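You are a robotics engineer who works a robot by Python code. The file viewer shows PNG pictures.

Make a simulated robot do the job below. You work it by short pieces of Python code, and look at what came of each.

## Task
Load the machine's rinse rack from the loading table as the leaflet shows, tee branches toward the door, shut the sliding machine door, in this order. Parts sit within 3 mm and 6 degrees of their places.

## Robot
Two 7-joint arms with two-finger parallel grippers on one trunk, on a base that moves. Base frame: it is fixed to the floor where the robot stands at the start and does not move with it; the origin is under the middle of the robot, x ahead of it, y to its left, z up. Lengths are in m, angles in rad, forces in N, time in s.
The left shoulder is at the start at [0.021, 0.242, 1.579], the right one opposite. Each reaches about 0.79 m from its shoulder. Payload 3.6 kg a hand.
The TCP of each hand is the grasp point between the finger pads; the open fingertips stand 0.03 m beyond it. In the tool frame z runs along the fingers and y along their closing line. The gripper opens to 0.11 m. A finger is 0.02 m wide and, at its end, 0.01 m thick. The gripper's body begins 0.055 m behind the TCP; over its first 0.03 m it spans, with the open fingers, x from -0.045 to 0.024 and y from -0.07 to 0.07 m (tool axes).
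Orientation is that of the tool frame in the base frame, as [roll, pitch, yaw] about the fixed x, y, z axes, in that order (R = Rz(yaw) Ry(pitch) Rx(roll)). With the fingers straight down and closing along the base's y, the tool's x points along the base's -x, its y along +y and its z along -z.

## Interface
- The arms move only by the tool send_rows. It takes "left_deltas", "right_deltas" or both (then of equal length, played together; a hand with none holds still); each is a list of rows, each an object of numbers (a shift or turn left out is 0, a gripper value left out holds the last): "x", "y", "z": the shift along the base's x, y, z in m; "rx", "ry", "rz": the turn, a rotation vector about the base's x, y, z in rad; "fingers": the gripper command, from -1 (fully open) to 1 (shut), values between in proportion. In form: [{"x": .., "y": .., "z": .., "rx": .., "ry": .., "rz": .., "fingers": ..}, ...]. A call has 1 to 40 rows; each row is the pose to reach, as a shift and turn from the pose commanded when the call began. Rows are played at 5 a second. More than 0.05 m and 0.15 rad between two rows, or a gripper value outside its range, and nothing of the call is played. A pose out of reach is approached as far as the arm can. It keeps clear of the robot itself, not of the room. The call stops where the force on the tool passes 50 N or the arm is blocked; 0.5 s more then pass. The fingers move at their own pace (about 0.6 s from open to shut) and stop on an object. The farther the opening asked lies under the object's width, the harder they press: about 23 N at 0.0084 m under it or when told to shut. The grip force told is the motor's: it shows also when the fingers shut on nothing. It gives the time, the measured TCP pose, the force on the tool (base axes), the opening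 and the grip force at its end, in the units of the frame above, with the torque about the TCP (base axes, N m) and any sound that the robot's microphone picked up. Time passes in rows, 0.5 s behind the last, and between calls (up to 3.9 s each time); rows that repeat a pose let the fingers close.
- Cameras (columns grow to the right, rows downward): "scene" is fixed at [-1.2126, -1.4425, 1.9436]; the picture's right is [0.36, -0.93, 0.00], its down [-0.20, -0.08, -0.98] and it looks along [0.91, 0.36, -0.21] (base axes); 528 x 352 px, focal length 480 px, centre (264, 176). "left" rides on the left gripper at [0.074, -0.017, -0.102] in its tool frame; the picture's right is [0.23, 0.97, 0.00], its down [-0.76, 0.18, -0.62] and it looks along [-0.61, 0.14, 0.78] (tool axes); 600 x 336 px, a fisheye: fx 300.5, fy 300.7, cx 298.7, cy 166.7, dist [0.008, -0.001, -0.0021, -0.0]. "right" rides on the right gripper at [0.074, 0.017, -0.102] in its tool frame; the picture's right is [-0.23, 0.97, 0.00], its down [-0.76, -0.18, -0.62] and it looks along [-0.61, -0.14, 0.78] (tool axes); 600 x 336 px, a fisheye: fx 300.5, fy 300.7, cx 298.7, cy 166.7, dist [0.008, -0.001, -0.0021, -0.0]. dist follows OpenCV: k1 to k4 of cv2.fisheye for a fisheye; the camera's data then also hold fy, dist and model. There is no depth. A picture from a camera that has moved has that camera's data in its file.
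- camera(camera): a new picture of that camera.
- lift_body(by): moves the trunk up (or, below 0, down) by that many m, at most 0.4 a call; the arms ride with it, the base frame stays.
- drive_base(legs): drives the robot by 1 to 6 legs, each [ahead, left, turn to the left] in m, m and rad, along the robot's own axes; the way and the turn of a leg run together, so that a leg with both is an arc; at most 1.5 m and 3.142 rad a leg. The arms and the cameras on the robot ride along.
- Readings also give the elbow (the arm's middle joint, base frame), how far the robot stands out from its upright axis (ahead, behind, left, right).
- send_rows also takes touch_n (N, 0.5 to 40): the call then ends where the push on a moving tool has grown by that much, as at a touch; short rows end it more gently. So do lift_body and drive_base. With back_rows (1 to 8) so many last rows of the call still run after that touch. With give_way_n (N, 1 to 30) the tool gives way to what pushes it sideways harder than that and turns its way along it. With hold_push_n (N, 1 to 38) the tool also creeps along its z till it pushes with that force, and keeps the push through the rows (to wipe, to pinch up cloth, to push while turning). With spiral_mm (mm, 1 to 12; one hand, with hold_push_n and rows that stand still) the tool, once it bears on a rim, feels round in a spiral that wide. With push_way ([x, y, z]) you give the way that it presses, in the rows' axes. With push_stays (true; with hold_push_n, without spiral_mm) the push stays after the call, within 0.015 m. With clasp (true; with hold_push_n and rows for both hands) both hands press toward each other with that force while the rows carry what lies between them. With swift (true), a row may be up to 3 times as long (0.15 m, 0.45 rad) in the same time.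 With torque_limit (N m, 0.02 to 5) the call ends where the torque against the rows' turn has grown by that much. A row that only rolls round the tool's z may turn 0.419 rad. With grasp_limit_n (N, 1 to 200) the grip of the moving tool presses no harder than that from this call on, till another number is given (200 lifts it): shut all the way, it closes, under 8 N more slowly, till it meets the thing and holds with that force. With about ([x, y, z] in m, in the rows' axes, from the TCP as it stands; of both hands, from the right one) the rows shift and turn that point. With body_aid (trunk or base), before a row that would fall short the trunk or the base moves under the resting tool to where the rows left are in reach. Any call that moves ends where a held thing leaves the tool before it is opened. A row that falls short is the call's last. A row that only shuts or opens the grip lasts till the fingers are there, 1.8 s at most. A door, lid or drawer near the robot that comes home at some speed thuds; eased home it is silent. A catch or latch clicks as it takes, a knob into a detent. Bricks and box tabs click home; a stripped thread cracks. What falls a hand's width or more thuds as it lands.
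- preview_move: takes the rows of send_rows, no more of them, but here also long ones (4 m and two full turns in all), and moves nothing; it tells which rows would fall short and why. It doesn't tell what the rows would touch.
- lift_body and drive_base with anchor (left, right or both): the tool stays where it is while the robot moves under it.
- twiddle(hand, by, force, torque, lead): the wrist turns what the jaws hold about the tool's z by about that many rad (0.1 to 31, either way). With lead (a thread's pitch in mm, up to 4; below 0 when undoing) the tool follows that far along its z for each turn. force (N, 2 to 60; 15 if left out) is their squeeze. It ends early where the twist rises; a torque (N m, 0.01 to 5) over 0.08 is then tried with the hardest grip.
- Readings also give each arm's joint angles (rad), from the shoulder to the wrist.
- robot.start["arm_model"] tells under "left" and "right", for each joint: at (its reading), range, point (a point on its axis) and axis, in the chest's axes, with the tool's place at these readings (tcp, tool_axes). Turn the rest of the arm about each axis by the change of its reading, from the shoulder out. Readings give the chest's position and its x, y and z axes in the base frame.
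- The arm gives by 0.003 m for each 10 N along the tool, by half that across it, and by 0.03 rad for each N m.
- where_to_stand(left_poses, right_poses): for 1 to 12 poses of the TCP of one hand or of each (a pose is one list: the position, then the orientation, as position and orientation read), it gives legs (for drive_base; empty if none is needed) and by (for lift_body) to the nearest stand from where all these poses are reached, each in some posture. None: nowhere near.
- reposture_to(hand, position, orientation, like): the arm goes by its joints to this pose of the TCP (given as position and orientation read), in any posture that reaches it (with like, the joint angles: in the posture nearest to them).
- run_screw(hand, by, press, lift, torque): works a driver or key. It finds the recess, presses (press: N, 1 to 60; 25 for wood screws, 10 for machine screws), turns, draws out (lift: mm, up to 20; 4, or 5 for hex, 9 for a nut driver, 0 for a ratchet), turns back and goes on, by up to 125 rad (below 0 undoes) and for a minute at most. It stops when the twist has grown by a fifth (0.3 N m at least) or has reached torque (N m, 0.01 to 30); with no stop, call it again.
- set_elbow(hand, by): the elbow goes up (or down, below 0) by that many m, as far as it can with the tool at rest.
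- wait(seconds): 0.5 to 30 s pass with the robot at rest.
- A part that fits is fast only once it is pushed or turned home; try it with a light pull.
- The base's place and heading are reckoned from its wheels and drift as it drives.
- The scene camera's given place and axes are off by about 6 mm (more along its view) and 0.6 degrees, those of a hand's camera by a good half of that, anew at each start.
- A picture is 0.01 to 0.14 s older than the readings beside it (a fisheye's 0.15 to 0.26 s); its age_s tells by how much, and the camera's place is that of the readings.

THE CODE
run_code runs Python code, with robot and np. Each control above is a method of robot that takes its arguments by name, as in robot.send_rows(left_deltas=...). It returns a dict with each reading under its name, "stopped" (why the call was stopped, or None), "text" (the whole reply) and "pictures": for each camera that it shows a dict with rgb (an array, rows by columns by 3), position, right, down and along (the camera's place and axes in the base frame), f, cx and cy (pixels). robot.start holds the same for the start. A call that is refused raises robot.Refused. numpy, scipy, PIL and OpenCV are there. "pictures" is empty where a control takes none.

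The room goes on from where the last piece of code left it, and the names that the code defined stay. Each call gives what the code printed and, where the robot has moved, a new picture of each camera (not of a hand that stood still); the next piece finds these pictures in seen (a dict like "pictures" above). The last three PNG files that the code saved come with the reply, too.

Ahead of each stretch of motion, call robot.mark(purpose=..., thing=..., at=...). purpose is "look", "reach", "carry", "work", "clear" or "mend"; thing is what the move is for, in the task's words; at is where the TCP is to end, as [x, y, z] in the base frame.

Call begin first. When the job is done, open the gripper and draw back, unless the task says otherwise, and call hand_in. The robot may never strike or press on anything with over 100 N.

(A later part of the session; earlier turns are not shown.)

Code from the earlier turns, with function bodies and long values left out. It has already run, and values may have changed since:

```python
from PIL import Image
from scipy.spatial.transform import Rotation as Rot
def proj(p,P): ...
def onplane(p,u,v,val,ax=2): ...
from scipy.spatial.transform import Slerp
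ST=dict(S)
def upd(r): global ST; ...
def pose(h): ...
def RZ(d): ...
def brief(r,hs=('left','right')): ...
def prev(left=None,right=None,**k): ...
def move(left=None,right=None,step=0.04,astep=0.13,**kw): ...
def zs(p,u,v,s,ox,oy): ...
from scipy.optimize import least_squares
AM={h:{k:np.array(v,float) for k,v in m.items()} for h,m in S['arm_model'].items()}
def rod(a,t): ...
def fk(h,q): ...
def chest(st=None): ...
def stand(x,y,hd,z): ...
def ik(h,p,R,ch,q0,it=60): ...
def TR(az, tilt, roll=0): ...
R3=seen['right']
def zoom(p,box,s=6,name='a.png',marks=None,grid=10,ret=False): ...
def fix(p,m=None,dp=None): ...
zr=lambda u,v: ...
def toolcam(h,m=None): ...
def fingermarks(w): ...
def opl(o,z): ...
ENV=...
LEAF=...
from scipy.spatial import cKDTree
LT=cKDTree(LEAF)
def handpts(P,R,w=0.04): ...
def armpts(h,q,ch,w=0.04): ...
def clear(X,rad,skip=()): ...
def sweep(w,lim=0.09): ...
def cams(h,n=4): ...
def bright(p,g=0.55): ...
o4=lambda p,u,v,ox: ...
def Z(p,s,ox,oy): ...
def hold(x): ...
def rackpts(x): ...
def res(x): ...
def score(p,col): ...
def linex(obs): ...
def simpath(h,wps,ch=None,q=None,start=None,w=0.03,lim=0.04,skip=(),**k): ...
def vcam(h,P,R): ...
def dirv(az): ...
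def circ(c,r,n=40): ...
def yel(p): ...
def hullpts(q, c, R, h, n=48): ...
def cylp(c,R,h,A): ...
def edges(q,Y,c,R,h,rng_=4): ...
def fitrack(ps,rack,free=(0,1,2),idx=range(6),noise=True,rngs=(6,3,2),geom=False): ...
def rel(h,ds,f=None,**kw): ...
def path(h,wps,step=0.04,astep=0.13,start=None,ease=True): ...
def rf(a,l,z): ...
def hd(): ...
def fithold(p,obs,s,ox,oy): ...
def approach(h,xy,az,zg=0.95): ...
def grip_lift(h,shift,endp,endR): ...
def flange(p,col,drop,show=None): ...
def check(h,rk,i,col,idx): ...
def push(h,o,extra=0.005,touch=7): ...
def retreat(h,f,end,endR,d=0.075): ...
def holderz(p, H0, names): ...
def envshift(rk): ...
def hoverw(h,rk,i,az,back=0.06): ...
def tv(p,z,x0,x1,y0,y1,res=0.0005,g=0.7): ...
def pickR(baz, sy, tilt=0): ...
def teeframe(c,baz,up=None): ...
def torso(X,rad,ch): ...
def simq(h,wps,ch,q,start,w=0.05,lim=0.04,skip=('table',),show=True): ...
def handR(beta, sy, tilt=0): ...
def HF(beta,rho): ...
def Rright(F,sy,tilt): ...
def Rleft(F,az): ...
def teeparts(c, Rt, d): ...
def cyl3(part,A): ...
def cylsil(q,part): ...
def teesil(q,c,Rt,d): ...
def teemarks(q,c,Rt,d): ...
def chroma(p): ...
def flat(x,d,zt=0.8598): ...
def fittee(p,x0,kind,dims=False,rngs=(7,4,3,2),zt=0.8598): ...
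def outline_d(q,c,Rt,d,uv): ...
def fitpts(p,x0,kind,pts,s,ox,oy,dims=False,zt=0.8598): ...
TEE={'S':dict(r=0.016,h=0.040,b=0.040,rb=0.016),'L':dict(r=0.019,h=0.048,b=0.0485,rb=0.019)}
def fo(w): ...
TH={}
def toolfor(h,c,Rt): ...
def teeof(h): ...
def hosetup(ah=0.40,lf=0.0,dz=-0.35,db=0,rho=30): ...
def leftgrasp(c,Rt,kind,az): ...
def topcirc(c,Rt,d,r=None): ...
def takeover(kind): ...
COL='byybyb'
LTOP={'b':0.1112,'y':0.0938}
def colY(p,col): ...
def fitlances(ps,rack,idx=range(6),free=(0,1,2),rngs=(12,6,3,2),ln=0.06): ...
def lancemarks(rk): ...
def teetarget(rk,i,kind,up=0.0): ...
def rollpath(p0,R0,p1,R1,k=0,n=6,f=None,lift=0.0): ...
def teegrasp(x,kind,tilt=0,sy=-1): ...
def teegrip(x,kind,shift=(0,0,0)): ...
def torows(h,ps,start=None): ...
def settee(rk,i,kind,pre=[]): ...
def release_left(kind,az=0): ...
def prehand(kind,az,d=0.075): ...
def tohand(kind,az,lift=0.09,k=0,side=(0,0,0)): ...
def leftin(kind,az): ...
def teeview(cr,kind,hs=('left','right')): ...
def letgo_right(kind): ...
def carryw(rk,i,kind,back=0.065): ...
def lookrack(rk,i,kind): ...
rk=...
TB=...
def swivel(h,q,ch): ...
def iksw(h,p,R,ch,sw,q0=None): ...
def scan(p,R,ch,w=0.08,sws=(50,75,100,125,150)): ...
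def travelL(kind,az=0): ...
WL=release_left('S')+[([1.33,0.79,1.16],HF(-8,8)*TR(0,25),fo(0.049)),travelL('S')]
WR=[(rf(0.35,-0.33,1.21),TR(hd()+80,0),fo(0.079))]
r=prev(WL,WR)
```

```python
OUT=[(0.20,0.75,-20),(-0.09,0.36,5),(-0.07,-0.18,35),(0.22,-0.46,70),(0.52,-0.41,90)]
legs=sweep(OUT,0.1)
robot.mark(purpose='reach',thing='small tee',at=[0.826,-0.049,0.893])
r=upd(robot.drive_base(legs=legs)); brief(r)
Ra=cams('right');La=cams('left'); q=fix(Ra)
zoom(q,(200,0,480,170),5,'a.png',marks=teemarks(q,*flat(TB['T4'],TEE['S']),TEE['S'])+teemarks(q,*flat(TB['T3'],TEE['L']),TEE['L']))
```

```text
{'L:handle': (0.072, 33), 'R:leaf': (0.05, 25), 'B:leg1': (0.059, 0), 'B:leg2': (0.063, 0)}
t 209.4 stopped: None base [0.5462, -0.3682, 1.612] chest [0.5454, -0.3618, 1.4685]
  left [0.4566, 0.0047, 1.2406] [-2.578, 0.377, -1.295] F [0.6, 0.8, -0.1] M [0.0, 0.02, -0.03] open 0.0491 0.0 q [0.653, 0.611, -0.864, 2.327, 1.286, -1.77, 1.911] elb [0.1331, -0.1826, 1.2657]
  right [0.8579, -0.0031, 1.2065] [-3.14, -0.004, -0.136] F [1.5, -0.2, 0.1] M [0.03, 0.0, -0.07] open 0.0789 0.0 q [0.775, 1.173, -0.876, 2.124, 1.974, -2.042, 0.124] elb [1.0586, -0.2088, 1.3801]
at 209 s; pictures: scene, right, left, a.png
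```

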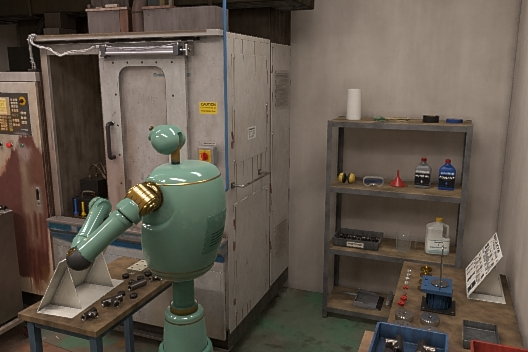

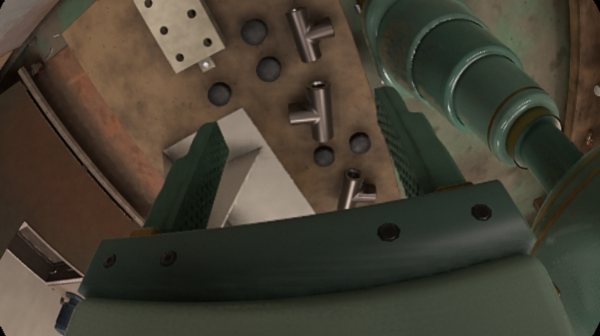

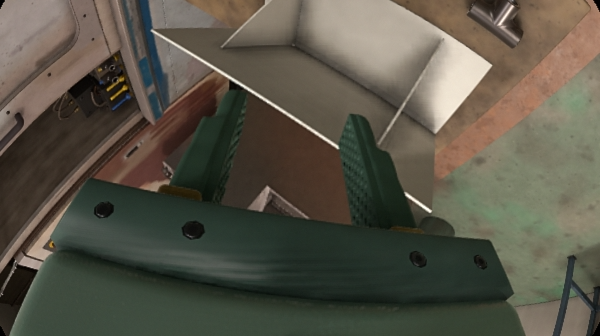

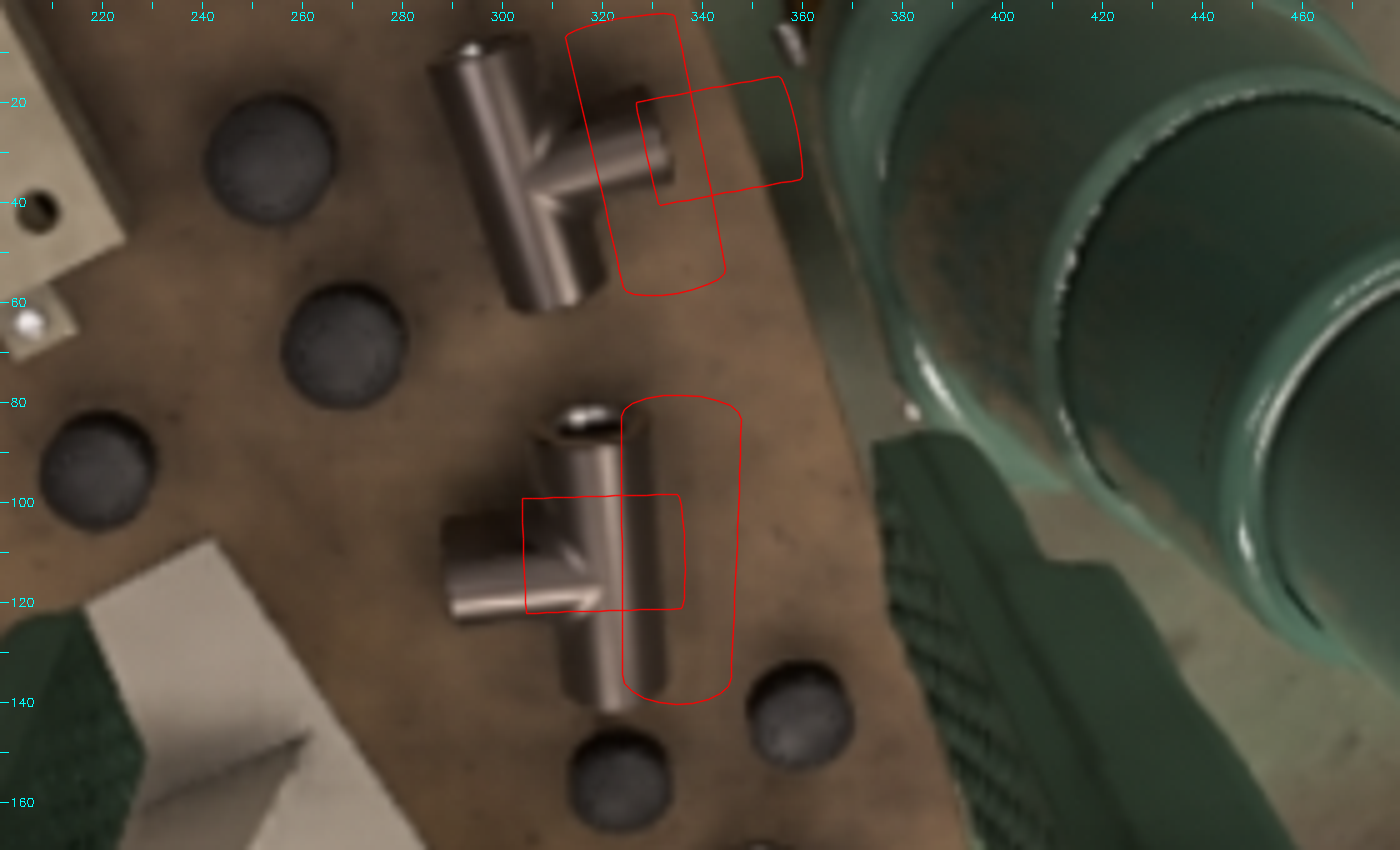

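```python
LEAF0=LEAF.copy(); TENV={k:(np.array(ENV[k][0],float),np.array(ENV[k][1],float)) for k in ('table','leg1','leg2','leg3','leg4')}
H_ORIG=np.array([0.925,0.126,0.0]); TSH=np.zeros(3)
def tshift(p): # original table frame -> present frame
    p=np.array(p,float); q=p.copy(); q[...,:2]=(p[...,:2]-H_ORIG[:2])@rod(np.array([0,0,1.]),TSH[2])[:2,:2].T+H_ORIG[:2]+TSH[:2]; return q
def settable(sh):
    global LEAF,LT,TSH
    TSH=np.array(sh,float); LEAF=tshift(LEAF0); LT=cKDTree(LEAF)
    for k,(lo,hi) in TENV.items():
        c=(lo+hi)/2; d=tshift(c)-c; ENV[k]=(lo+d,hi+d)
    print('table shift',TSH)
x4,_=fitpts(Ra,(0.826,-0.008,-101),'S',[(430,72),(528,36),(468,200),(512,305),(550,311),(606,275),(590,215),(570,110),(642,88),(673,178),(620,192)],5,200,0)
x3,_=fitpts(Ra,(0.70,0.02,70),'L',[(531,435),(590,406),(651,425),(660,560),(667,680),(612,712),(562,690),(441,520),(449,618),(500,617),(490,516)],5,200,0)
Image.fromarray(tv(Ra,0.878,0.45,0.95,-0.12,0.25,0.0005)).save('t.png')
print(onplane(q,*zs(0,215,538,5,200,0)[1:],0.863),onplane(q,*zs(0,125,240,5,200,0)[1:],0.8798),onplane(q,177,73,0.8798), onplane(fix(La),152,31,1.125),onplane(fix(La),432,211,1.124))
```

```text
S [  0.8327   0.0008 -92.3705] {'r': 0.0155, 'h': 0.0388, 'b': 0.0415, 'rb': 0.0155} [ 0.9  0.4 -0.6  0.7  0.1  0.5 -0.2  1.4  0.5 -0.1  1.3]
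L [ 0.7057  0.0191 75.7399] {'r': 0.0185, 'h': 0.047, 'b': 0.05, 'rb': 0.0185} [-0.1  0.6  0.   0.  -0.1 -0.2  0.4 -0.1 -0.1  1.7  0.8]
[0.7514 0.1392 0.863 ] [0.8588 0.1146 0.8798] [0.8549 0.2046 0.8798] [0.7412 0.1823 1.125 ] [0.3273 0.1316 1.124 ]
at 209 s; pictures: t.png
```

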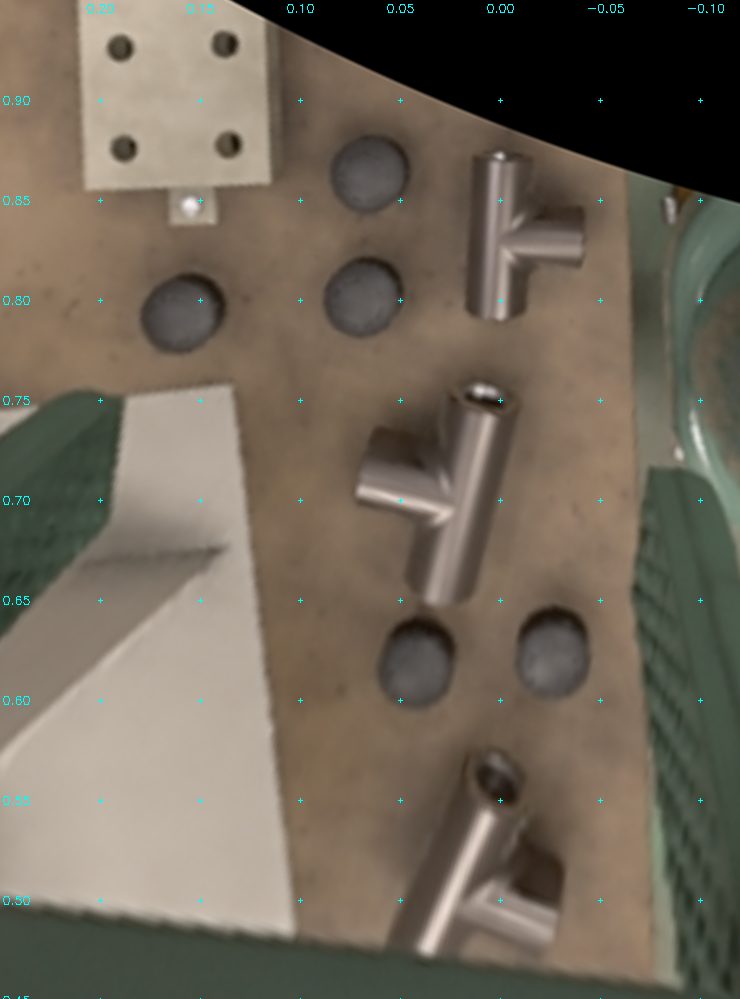

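```python
settable([0.002,0.038,0.038])
def hosetup(ah=0.39,lf=0.0,dz=-0.35,db=0,rho=30):
    F=HF(hd()+db,rho); return rf(ah,lf,ST['chest position'][2]+dz),F,F*RZ(180)
def pickapproach(x,kind,sy,tilt=0,pre=[]):
    g,R,z,f=teegrasp(x,kind,tilt,sy); W=pre+[(g-0.075*z,R,f),(g,R,f,0.022)]
    simq('right',W,chest(),ST['right_joint angles'],None,w=0.09); r=prev(right=W)
    if 'fall short' in r['text']: return None
    robot.mark(purpose='reach',thing='tee',at=list(g)); move(right=W)
    p=cams('right',2); q=fix(p); zoom(q,(150,0,450,220),3,'a.png',marks=teemarks(q,*flat(x,TEE[kind]),TEE[kind])); return p
Rb=pickapproach(x4,'S',1)
```

```text
table shift [0.002 0.038 0.038]
right n 11 err 0.0002 q [ 0.33  0.71 -0.95  1.36  1.13 -1.28 -0.57] elb [ 0.95 -0.23  1.24] jm 3 0.43 q6max -1.28 {}
every row is in reach
t 212.6 stopped: None base [0.5459, -0.3683, 1.612] chest [0.5424, -0.361, 1.4679]
  right [0.8294, -0.0109, 0.8962] [3.139, 0.002, -0.045] F [-1.0, 0.6, -0.7] M [-0.02, -0.01, 0.03] open 0.0789 0.0 q [0.367, 0.702, -0.998, 1.379, 1.138, -1.302, -0.52] elb [0.962, -0.2229, 1.2328]
  | right joints allow a turn about the tool's z of: [4.189, -2.618]
at 213 s; pictures: scene, right, a.png
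```

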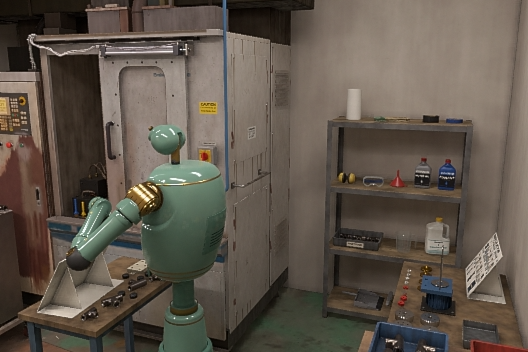

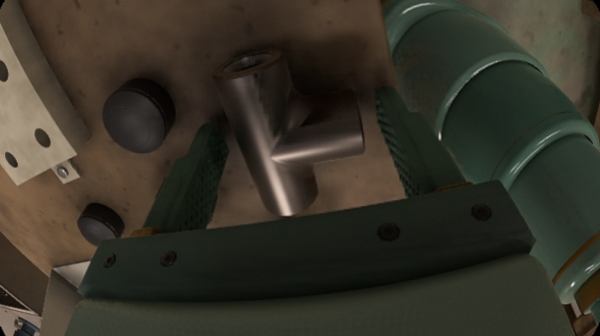

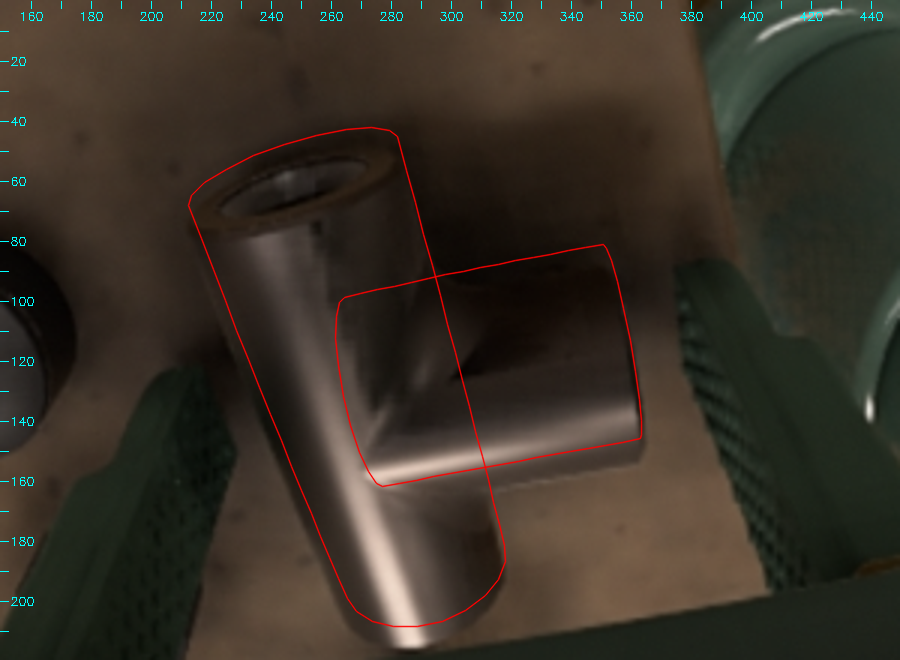

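```python
x4b,_=fitpts(Rb,(x4[0],x4[1],np.degrees(x4[2])),'S',[(190,228),(250,172),(370,153),(398,167),(270,432),(345,612),(410,648),(500,590),(560,478),(642,460),(608,270)],3,150,0,zt=0.8598+0.001)
if teegrip(x4b,'S'):
    TH['right']=(np.array([0.0,-0.013,0.019]),TH['right'][1])
    if tohand('S',0): leftin('S',0)
```

```text
S [  0.8294   0.0017 -92.6096] {'r': 0.0155, 'h': 0.0388, 'b': 0.0415, 'rb': 0.0155} [-0.4 -2.4  0.8  0.7 -0.1 -0.2 -1.3 -0.1 -1.  -1.1 -1. ]
t 213.9 stopped: None base [0.5459, -0.3683, 1.612] chest [0.5424, -0.3608, 1.4679]
  right [0.8299, -0.01, 0.897] [3.137, 0.003, -0.039] F [0.2, -0.4, -0.8] M [-0.05, 0.03, -0.01] open 0.0576 22.9 q [0.365, 0.703, -0.998, 1.377, 1.138, -1.299, -0.525] elb [0.9619, -0.2214, 1.234]
  | right joints allow a turn about the tool's z of: [4.189, -2.618]
tee in hand [-0.0009 -0.013   0.0216]
right n 19 err 0.0003 q [ 0.4   0.53 -0.77  1.76  1.83 -1.17 -0.73] elb [ 0.91 -0.2   1.22] jm 3 0.69 q6max -1.17 {}
every row is in reach
t 218.2 stopped: None base [0.5459, -0.3683, 1.612] chest [0.5434, -0.3617, 1.4675]
  right [0.5483, 0.0088, 1.1273] [3.141, 1.049, 0.034] F [0.2, -0.2, -3.2] M [0.0, -0.05, 0.02] open 0.0577 22.7 q [0.393, 0.485, -0.757, 1.749, 1.775, -1.183, -0.691] elb [0.9075, -0.199, 1.2096]
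  | right joints allow a turn about the tool's z of: [4.538, -2.269]
t 220.5 stopped: None base [0.5459, -0.3683, 1.612] chest [0.5434, -0.3616, 1.4675]
  left [0.5079, 0.0167, 1.1593] [-2.57, 0.375, -1.312] F [1.0, -0.3, -0.9] M [0.0, 0.0, 0.02] open 0.0491 0.1 q [0.531, 0.45, -0.974, 2.103, 0.972, -1.564, 1.74] elb [0.1776, -0.1986, 1.2222]
  | left joints allow a turn about the tool's z of: [6.109, -1.745]
at 221 s; pictures: scene, right, left, a.png
```

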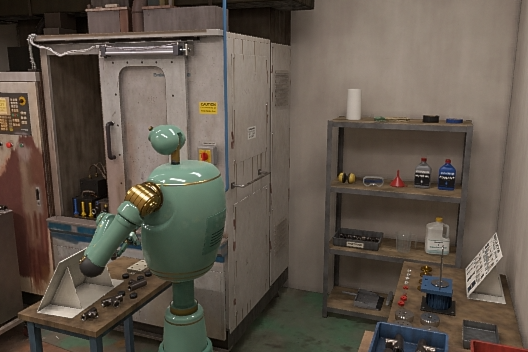

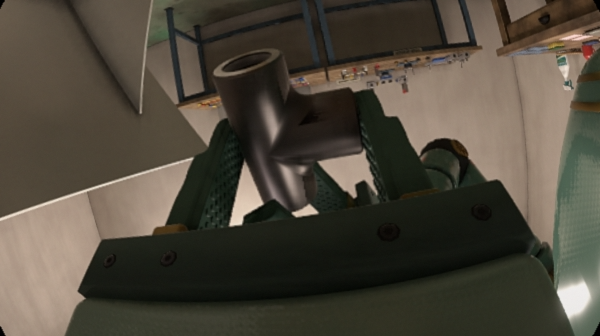

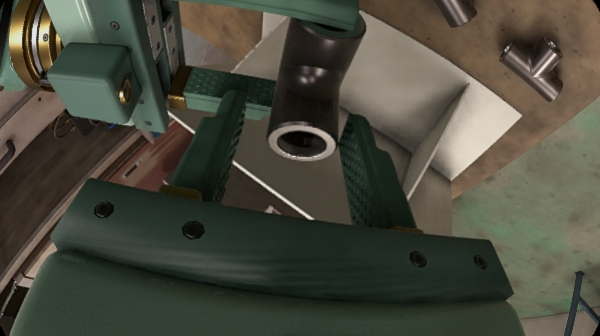

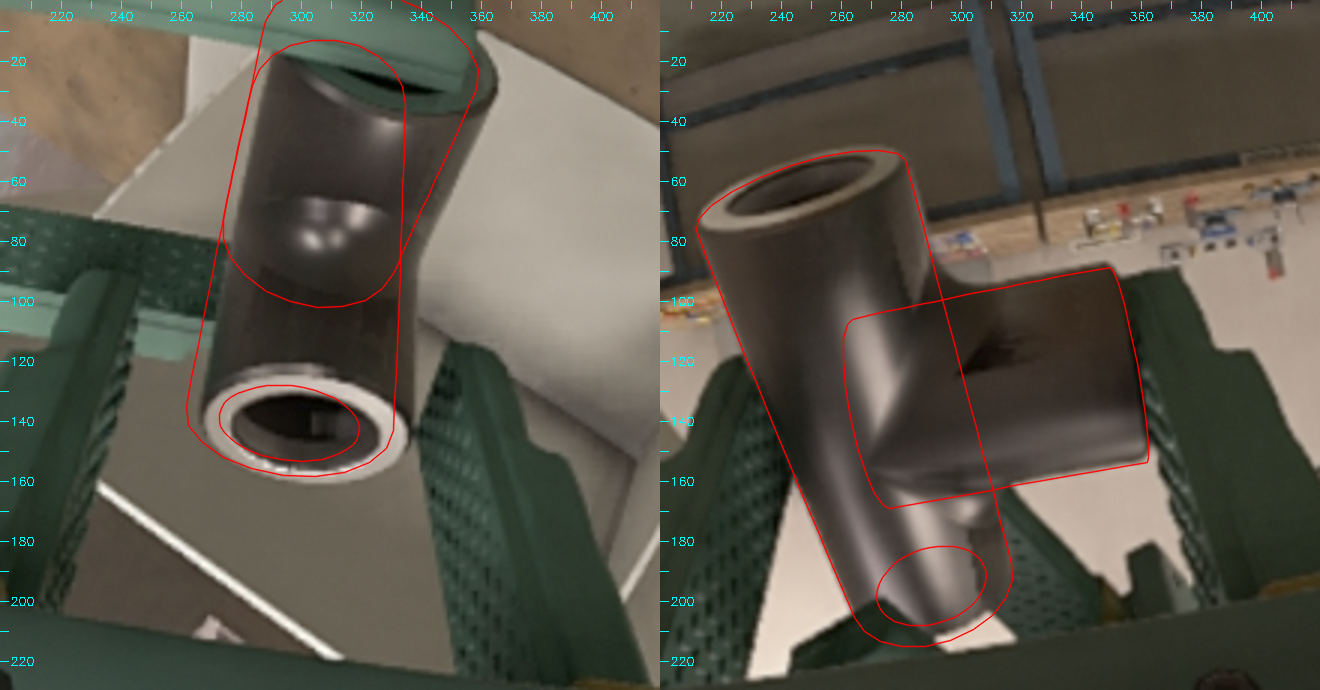

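```python
def takeover(kind,shift=None):
    P,R=pose('left'); W=[(None,None,1.0)] if shift is None else [(P+R.apply(shift),R),(None,None),(None,None,1.0),(None,None,1.0),(None,None,1.0),(None,None,1.0)]
    move(left=W)
    c,Rt=teeof('right'); P,R=pose('left'); o=R.inv().apply(c-P); print('lateral',o[1]); o[1]=-0.0003
    TH['left']=(o,R.inv()*Rt); print(TH['left'][0],np.degrees(TH['left'][1].as_rotvec()))
    return abs(ST['left_opening']-2*TEE[kind]['r'])<0.004
if takeover('S',[0.0008,0.003,0.0015]):
    move(right=letgo_right('S'))
    Le,Re=teeview(teeof('left'),'S')
```

```text
t 222.2 stopped: None base [0.5459, -0.3683, 1.612] chest [0.5434, -0.3616, 1.4675]
  left [0.5055, 0.0152, 1.1569] [-2.572, 0.376, -1.313] F [-1.9, 0.2, 0.5] M [-0.01, 0.13, 0.06] open 0.0312 22.6 q [0.525, 0.456, -0.976, 2.101, 0.967, -1.557, 1.735] elb [0.1761, -0.199, 1.2245]
  | left joints allow a turn about the tool's z of: [6.109, -1.745]
lateral -0.0014028728700155508
[ 0.0157 -0.0003  0.0439] [175.6574  -0.2081 -38.7081]
t 224.3 stopped: None base [0.5459, -0.3683, 1.612] chest [0.5433, -0.3615, 1.4675]
  right [0.6083, 0.0101, 1.1603] [3.141, 1.05, 0.034] F [0.5, 0.8, 1.1] M [-0.01, 0.01, 0.02] open 0.0765 0.1 q [0.394, 0.663, -0.682, 1.855, 1.946, -1.236, -0.688] elb [0.9554, -0.2086, 1.2385]
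  | right joints allow a turn about the tool's z of: [4.538, -2.443]
at 224 s; pictures: scene, right, left, a.png
```

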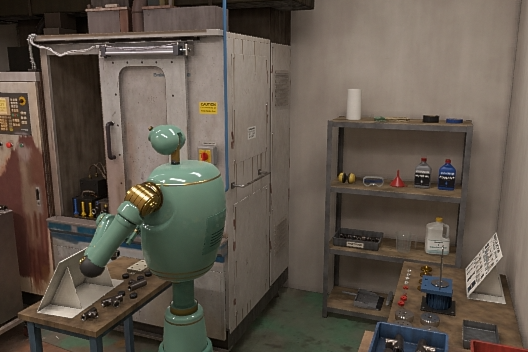

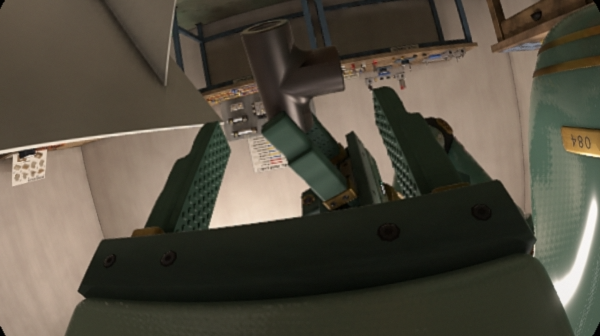

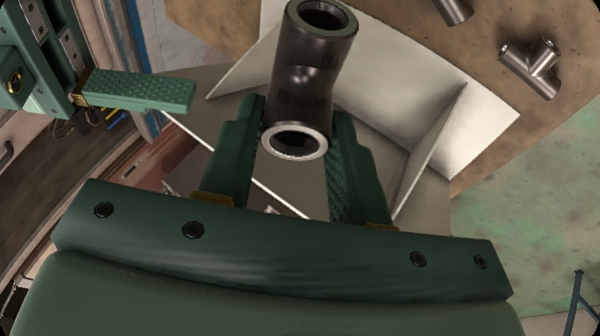

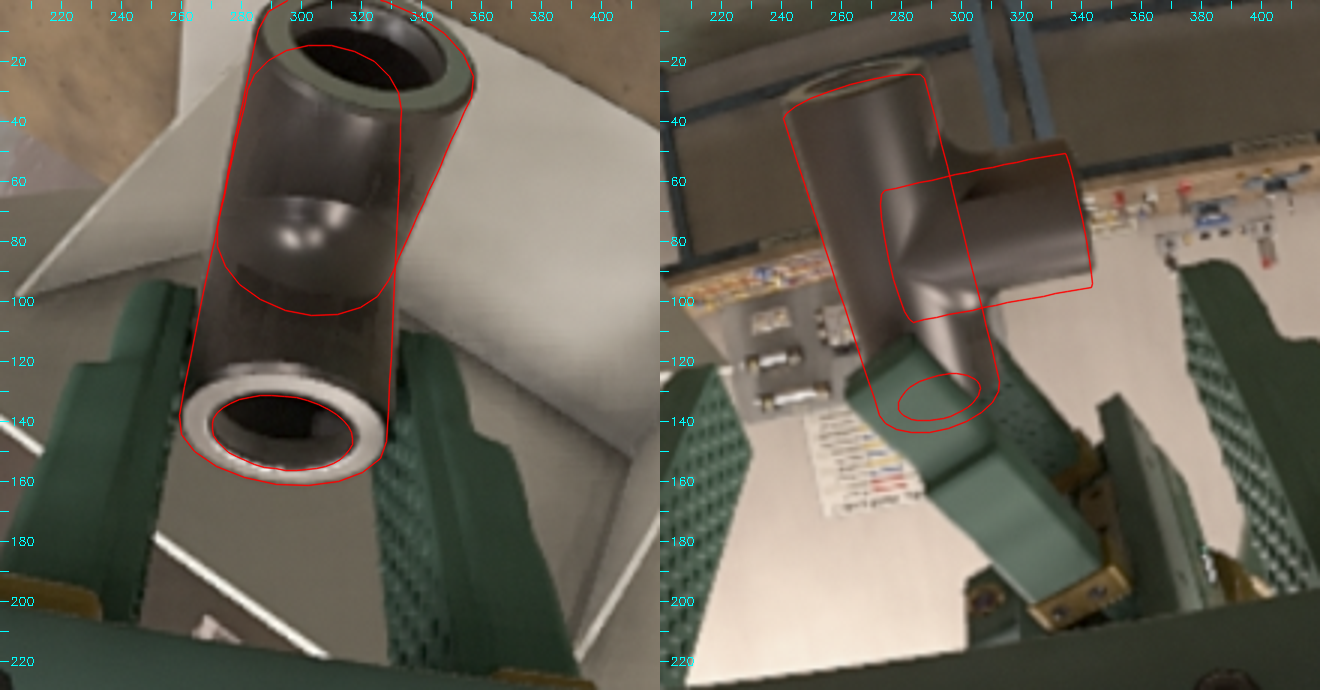

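```python
TH['left']=(TH['left'][0]+[0.001,0,0.0006],TH['left'][1])
g,R,z,f=teegrasp(x3,'L',0,-1)
WR=[(g-0.11*z+[0,-0.005,0],R,f),(g-0.06*z,R,f,0.03),(g,R,f,0.02)]
WL=[(rf(0.39,0.13,1.255),TR(hd()-3,25))]
simq('right',WR,chest(),ST['right_joint angles'],None,w=0.09);simq('left',WL,chest(),ST['left_joint angles'],None); r=prev(WL,WR)
if 'fall short' not in r['text']:
    robot.mark(purpose='reach',thing='large tee',at=list(g)); move(WL,WR)
    Rb=cams('right',2); q=fix(Rb); zoom(q,(150,0,450,220),3,'a.png',marks=teemarks(q,*flat(x3,TEE['L']),TEE['L']))
```

```text
right n 16 err 0.0002 q [ 0.53  0.42 -1.11  1.17  1.11 -1.37 -0.19] elb [ 0.87 -0.17  1.22] jm 3 0.64 q6max -1.25 {}
left n 7 err 0.0002 q [ 0.99  0.55 -1.09  2.26  1.74 -2.45  2.24] elb [ 0.14 -0.12  1.32] jm 3 0.25 q6max -1.8 {}
every row is in reach
t 227.8 stopped: None base [0.5459, -0.3683, 1.612] chest [0.5431, -0.3622, 1.4697]
  left [0.3985, 0.0157, 1.2544] [-3.139, 0.441, -1.581] F [0.0, 0.3, -3.2] M [0.02, -0.03, 0.0] open 0.0312 22.9 q [0.974, 0.607, -1.082, 2.278, 1.679, -2.367, 2.161] elb [0.1351, -0.128, 1.3214]
  right [0.7089, 0.034, 0.8945] [3.135, -0.003, -0.243] F [0.4, -0.6, 0.6] M [-0.02, -0.02, 0.02] open 0.0905 0.0 q [0.552, 0.393, -1.129, 1.15, 1.115, -1.388, -0.171] elb [0.8737, -0.1648, 1.2199]
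  | left joints allow a turn about the tool's z of: [5.236, -0.873]
  | right joints allow a turn about the tool's z of: [3.665, -2.967]
at 228 s; pictures: scene, right, left, a.png
```

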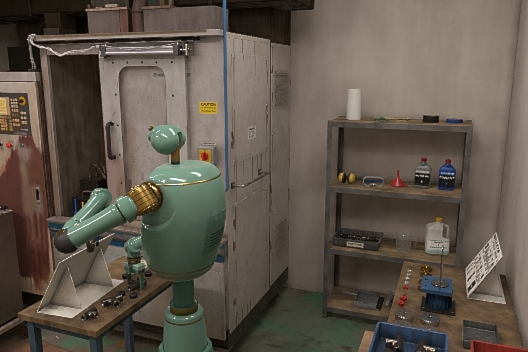

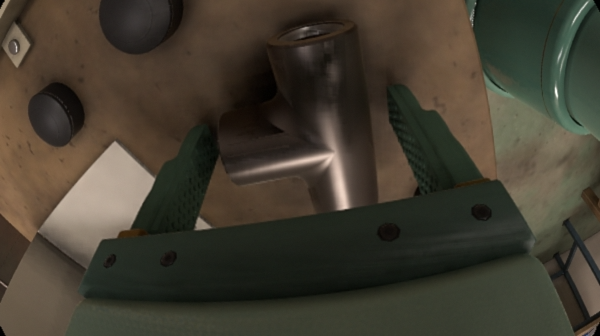

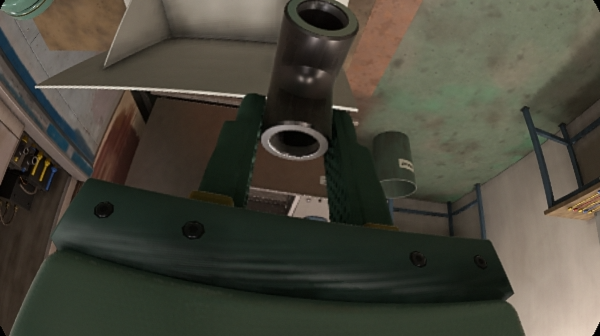

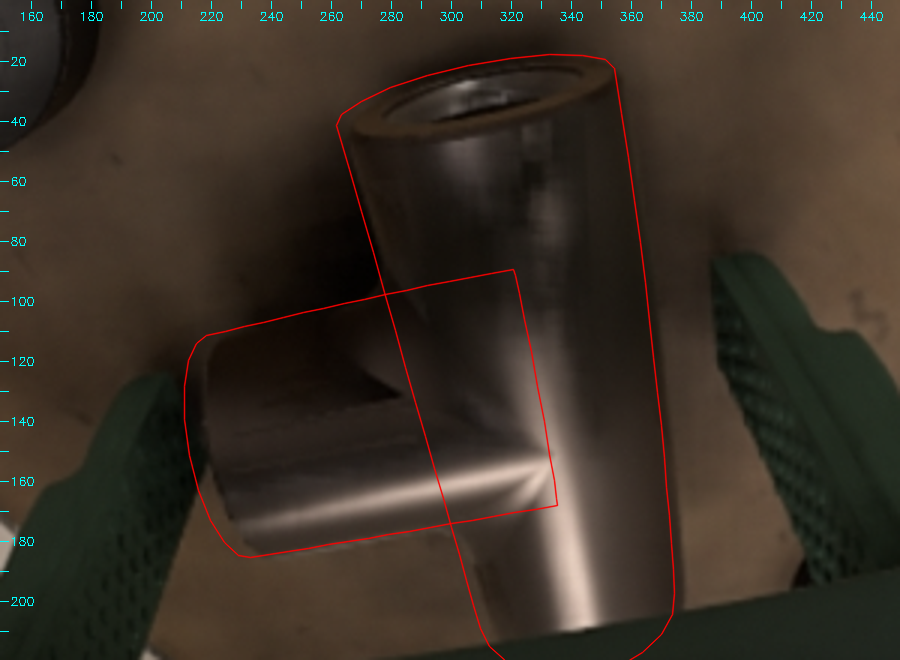

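```python
def drive(w,lim=0.08):
    legs=sweep(w,lim); r=upd(robot.drive_base(legs=legs)); print('t',r['clock'],r['stopped'],r['robot x, y, heading']); return r
def tw(w): return [(*tshift([x,y,0])[:2],h+np.degrees(TSH[2])) for x,y,h in w]
P,R=pose('right')
ok=teegrip(x3,'L',R.apply([0,0.0015,0]))
if ok:
    TH['right']=(np.array([-0.0005,0.0158,0.0165]),TH['right'][1])
    P,R=pose('right'); W=[(P+[0,0,0.02],R,None,0.01),(P+[0,-0.005,0.09],R),(rf(0.36,-0.24,1.235),TR(hd()-15,0))]
    simq('right',W,chest(),ST['right_joint angles'],None,w=0.07); r=prev(right=W)
    if 'fall short' not in r['text']:
        robot.mark(purpose='carry',thing='two tees',at=[1.46,1.0,1.02]); move(right=W)
        drive(tw([(0.22,-0.46,70),(-0.07,-0.18,35),(-0.09,0.36,5)]))
        drive([(0.18,0.76,-15),(0.55,0.77,-15)])
        La=cams('left');Ra=cams('right'); zoom(bright(fix(La)),(300,20,600,220),5,'l.png',marks=lancemarks(rk))
```

```text
t 228.9 stopped: None base [0.5459, -0.3683, 1.612] chest [0.5431, -0.3622, 1.4697]
  right [0.7086, 0.0334, 0.8938] [3.137, -0.003, -0.244] F [-0.1, 0.3, 0.2] M [0.01, -0.02, 0.02] open 0.0684 23.3 q [0.548, 0.394, -1.131, 1.157, 1.112, -1.386, -0.166] elb [0.8712, -0.166, 1.2233]
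  | right joints allow a turn about the tool's z of: [3.665, -2.967]
tee in hand [0.0006 0.0158 0.0156]
right n 19 err 0.0002 q [ 1.01  1.01 -1.06  2.16  2.09 -2.16  2.08] elb [ 1.01 -0.15  1.38] jm 3 0.35 q6max -1.39 {}
every row is in reach
t 233.0 stopped: None base [0.5459, -0.3683, 1.612] chest [0.5434, -0.3618, 1.4695]
  right [0.771, 0.0015, 1.2353] [-3.139, 0.0, -1.788] F [-0.7, 0.0, -5.2] M [0.0, -0.02, 0.01] open 0.0684 23.2 q [1.073, 0.969, -1.117, 2.159, 2.11, -2.173, 2.126] elb [1.0194, -0.1423, 1.3814]
  | right joints allow a turn about the tool's z of: [0.873, -5.411]
{'B:leg2': (0.062, 0)}
t 241.3 None [-0.0926, 0.3487, 0.149]
{'B:leg1': (0.052, 0)}
t 248.5 None [0.538, 0.7435, -0.287]
at 248 s; pictures: scene, right, left, l.png
```

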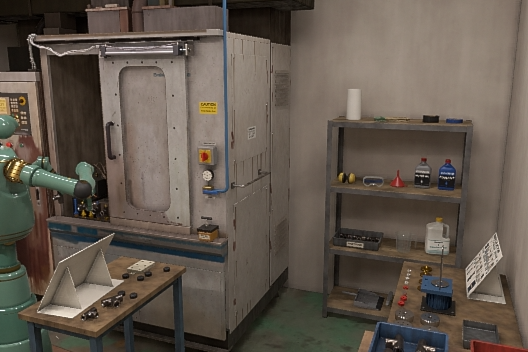

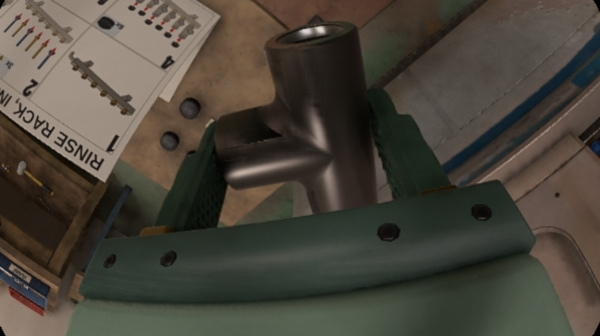

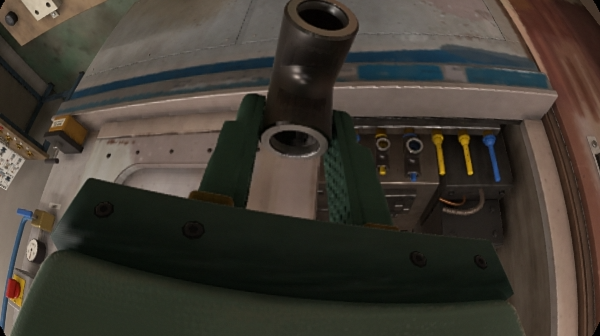

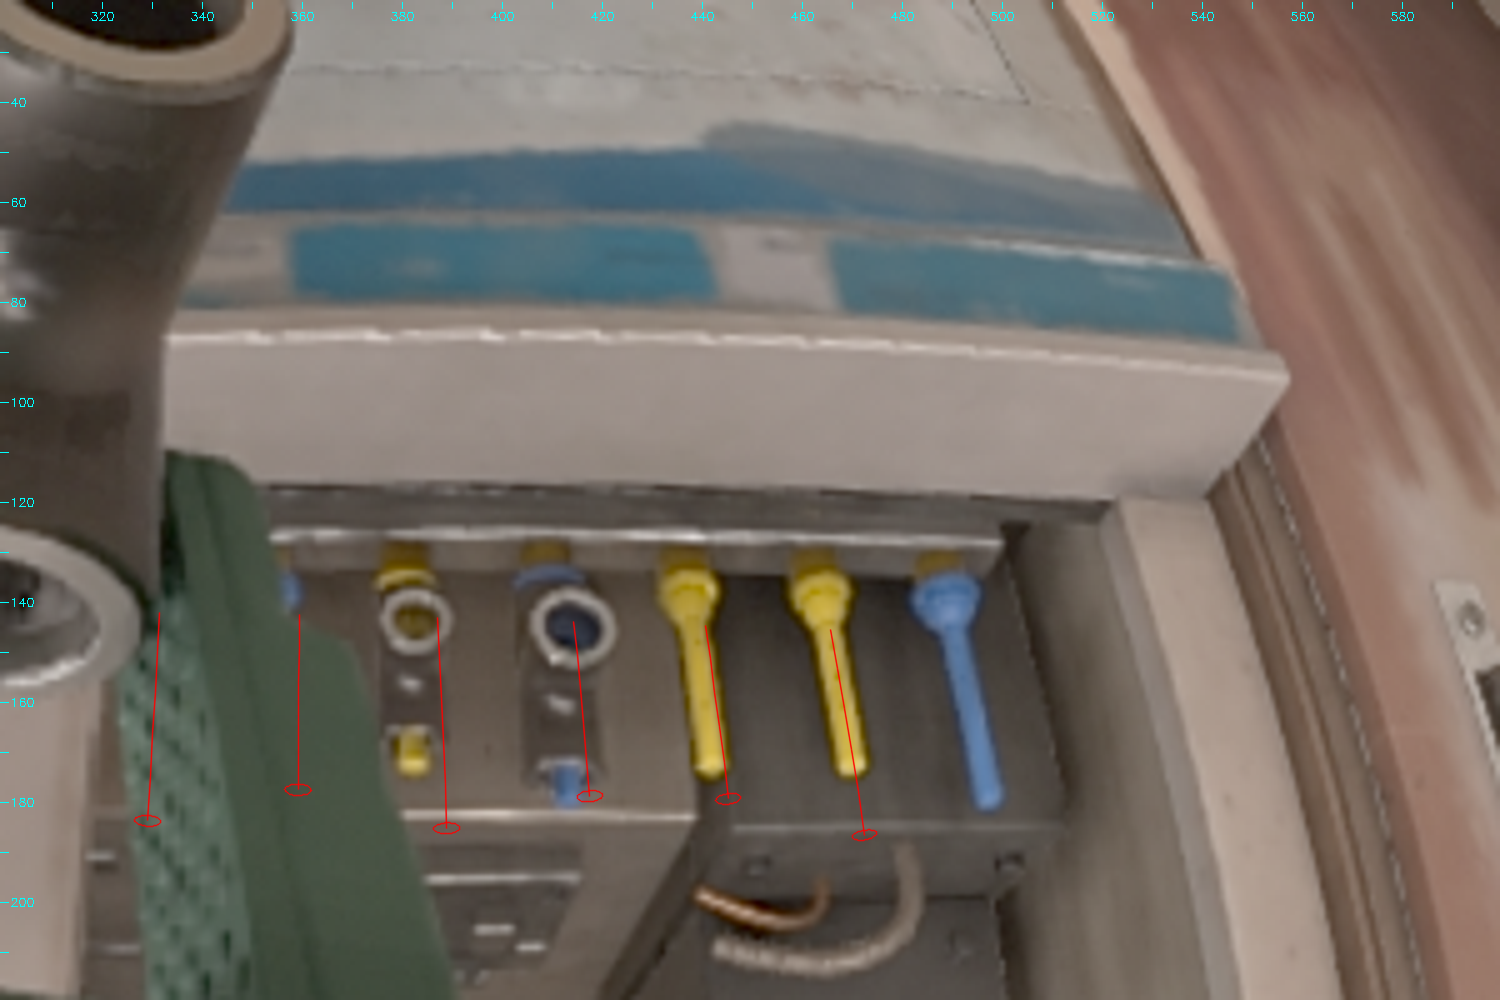

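```python
settable([-0.003,-0.006,0.0]); envshift([1.461,0.901])
WD=np.zeros(3)   # map -> odometry: rotate by WD[2] about the origin, then shift
def R2(a): return np.array([[np.cos(a),-np.sin(a)],[np.sin(a),np.cos(a)]])
def m2o(p):
    p=np.array(p,float); q=p.copy(); q[...,:2]=p[...,:2]@R2(WD[2]).T+WD[:2]; return q
def o2m(p):
    p=np.array(p,float); q=p.copy(); q[...,:2]=(p[...,:2]-WD[:2])@R2(WD[2]); return q
def anchor(pm,ym,po,yo):
    global WD
    a=yo-ym; WD=np.r_[np.array(po[:2])-R2(a)@np.array(pm[:2]),a]; b=ST['robot x, y, heading']; print('drift',WD,'robot on map',o2m(b)[:2],np.degrees(b[2]-a).round(1))
def anchor_rack(rk): anchor([1.461,0.901],0.008,rk[:2],rk[2])
def rack_guess(): return np.r_[m2o([1.461,0.901]),0.008+WD[2],0.0681,0.9297]
def tw(w): return [(*m2o([x,y]),h+np.degrees(WD[2])) for x,y,h in w]
def clear(X,rad,skip=()):
    o={}; X=o2m(X)
    for k,(lo,hi) in ENV.items():
        if k in skip: continue
        d=np.linalg.norm(X-np.clip(X,lo,hi),axis=1)-rad; o[k]=(round(float(d.min()),3),int(d.argmin()))
    d=LT.query(X)[0]-rad; o['leaf']=(round(float(d.min()),3),int(d.argmin()))
    return o
def racktops(p,obs,s,ox,oy,rk):
    q=fix(p)
    def f(x):
        S_=rackpts(np.r_[x,rk[3:]]); return np.r_[np.concatenate([proj(q,S_[i]+[0,0,LTOP[COL[i]]])-zs(0,u,v,s,ox,oy)[1:] for i,(u,v) in obs.items()]),(x[2]-rk[2])/0.1]
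    so=least_squares(f,rk[:3],x_scale=0.001); print(so.x,so.fun.round(1)); return np.r_[so.x,rk[3:]]
rk=racktops(La,{0:(988,802),1:(851,769),2:(710,770),4:(414,768)},5,300,20,rk); rk=fitlances([La],rk,idx=(0,1,2),rngs=(3,2,2)); anchor_rack(rk)
print(o2m(onplane(fix(La),*zs(0,1288,375,5,300,20)[1:],0.925)),o2m(onplane(fix(La),*zs(0,180,338,5,300,20)[1:],0.925)))
legs=sweep(tw([(0.82,0.74,-22)]),0.12)
```

```text
table shift [-0.003 -0.006  0.   ]
[1.4319 0.9562 0.0505] [-0.   0.2 -0.1 -0.   0.2 -0.2 -0.1  0.1  0.4]
lances [1.4357 0.9582 0.0607 0.0681 0.9297] r 0.0096 n [39 39 37  0  0  0] mad 0.33
drift [ 0.0242 -0.0185  0.0527] robot on map [0.5532 0.7339] -19.5
[1.2854 1.1866 0.925 ] [1.2843 0.7044 0.925 ]
{'L:door': (0.106, 25), 'L:handle': (0.061, 29)}
at 248 s; pictures: none, as the robot has not moved
```

```python
drive(tw([(0.815,0.74,-22)]))
def carryw(rk,i,kind,back=0.065):
    pT,RT=teetarget(rk,i,kind,LTOP[COL[i]]+0.01); P,R=pose('left'); az=np.degrees(np.arctan2(*(-RT.apply([1,0,0]))[1::-1]))
    pre=pT-back*dirv(az); a,b=o2m(P),o2m(pre); mid=m2o([min(1.30,b[0]-0.06),min(1.0,max(0.78,0.35*a[1]+0.65*b[1])),max(pre[2],(P[2]+pre[2])/2)+0.012])
    return [(mid,Slerp([0,1],Rot.concatenate([R,RT]))(0.7)),(pre,RT)]
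La=cams('left'); rk=fitlances([La],rk,idx=(0,1,2,5)); anchor_rack(rk)
zoom(bright(fix(La)),(300,0,600,220),3,'r.png',marks=lancemarks(rk))
WL=carryw(rk,2,'S'); simq('left',WL,chest(),ST['left_joint angles'],None); r=prev(WL)
```

```text
{'L:handle': (0.065, 31)}
t 251.8 None [0.7916, 0.7649, -0.338]
lances [1.4233 0.9607 0.047  0.0681 0.9297] r 0.0079 n [39 38 36  0  0 39] mad 0.67
drift [-0.0015  0.0035  0.039 ] robot on map [0.8222 0.73  ] -21.6
left n 11 err 0.0002 q [ 0.53  1.03 -0.77  1.84  1.15 -1.56  1.51] elb [1.09 1.21 1.32] jm 3 0.21 q6max -1.56 {}
every row is in reach
at 252 s; pictures: scene, right, left, r.png
```

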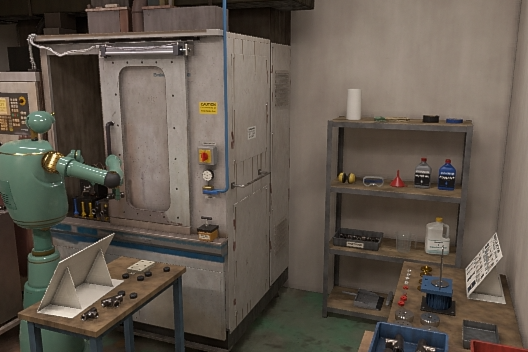

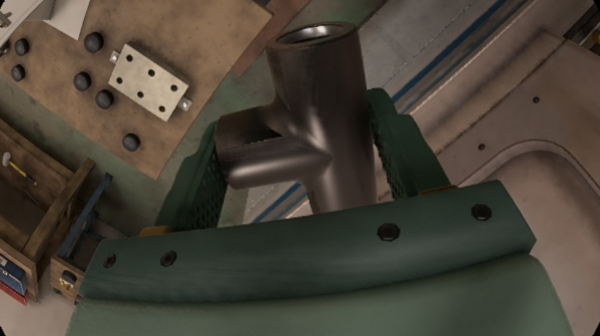

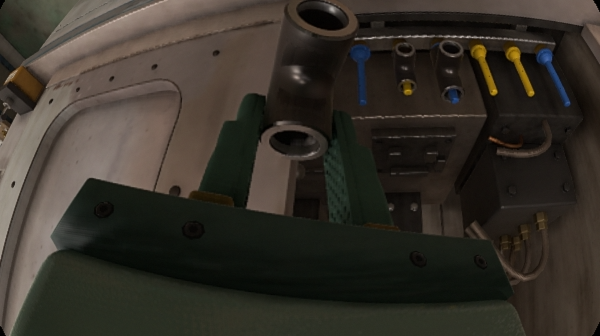

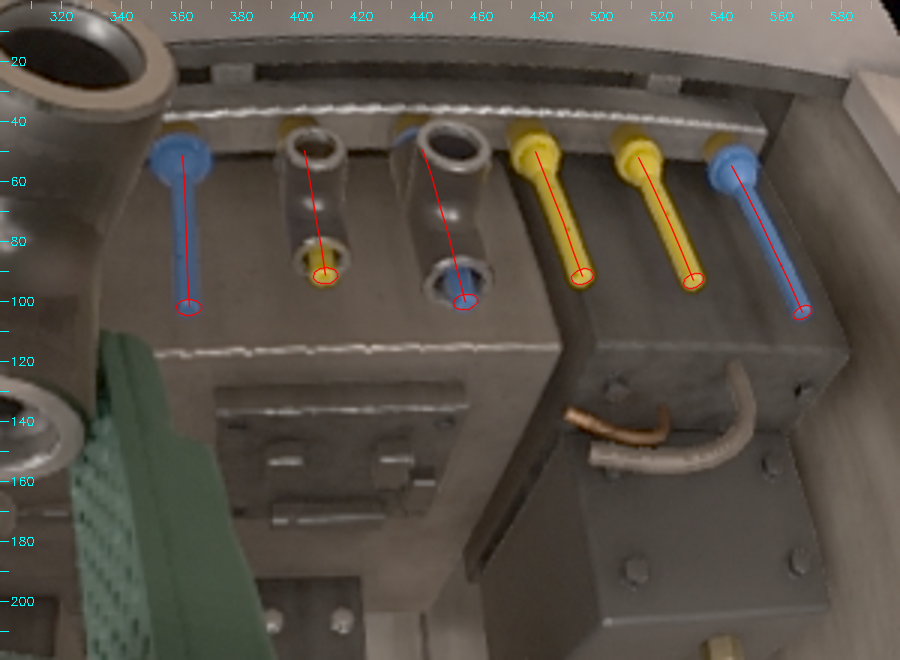

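```python
Hc,F,Rt=hosetup(); pH,RH=toolfor('right',Hc,Rt); P,R=pose('right'); WR,roll=rollpath(P,R,pH,RH,0,n=1); print(roll)
simq('right',WR,chest(),ST['right_joint angles'],None,w=0.07); r=prev(WL,WR)
if 'fall short' not in r['text']:
    robot.mark(purpose='carry',thing='small tee',at=list(teetarget(rk,2,'S')[0]))
    move(WL,WR); rk=lookrack(rk,2,'S')
```

```text
1.3190403410686184
right n 15 err 0.0001 q [ 0.46  0.58 -0.87  1.76  1.84 -1.05  2.39] elb [0.82 0.35 1.23] jm 3 0.39 q6max -1.05 {}
every row is in reach
t 255.8 stopped: None base [0.7914, 0.7649, -0.338] chest [0.7969, 0.7651, 1.4708]
  left [1.3554, 0.9929, 1.1232] [-3.138, 0.43, -3.099] F [0.4, -0.1, -3.4] M [-0.01, -0.01, -0.01] open 0.0312 22.7 q [0.524, 1.044, -0.771, 1.798, 1.155, -1.492, 1.449] elb [1.0776, 1.1994, 1.3255]
  right [1.1387, 0.6277, 1.1301] [3.141, -1.052, 1.235] F [-0.3, 0.4, -4.5] M [-0.07, 0.05, 0.01] open 0.0684 23.0 q [0.469, 0.545, -0.88, 1.749, 1.803, -1.063, 2.423] elb [0.8207, 0.3477, 1.228]
  | left joints allow a turn about the tool's z of: [4.538, -2.618]
  | right joints allow a turn about the tool's z of: [1.396, -5.411]
lances [1.4238 0.9598 0.0461 0.0681 0.9297] r 0.0068 n [39 38  0  0  0 39] mad 0.46
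at 256 s; pictures: scene, right, left, l.png
```

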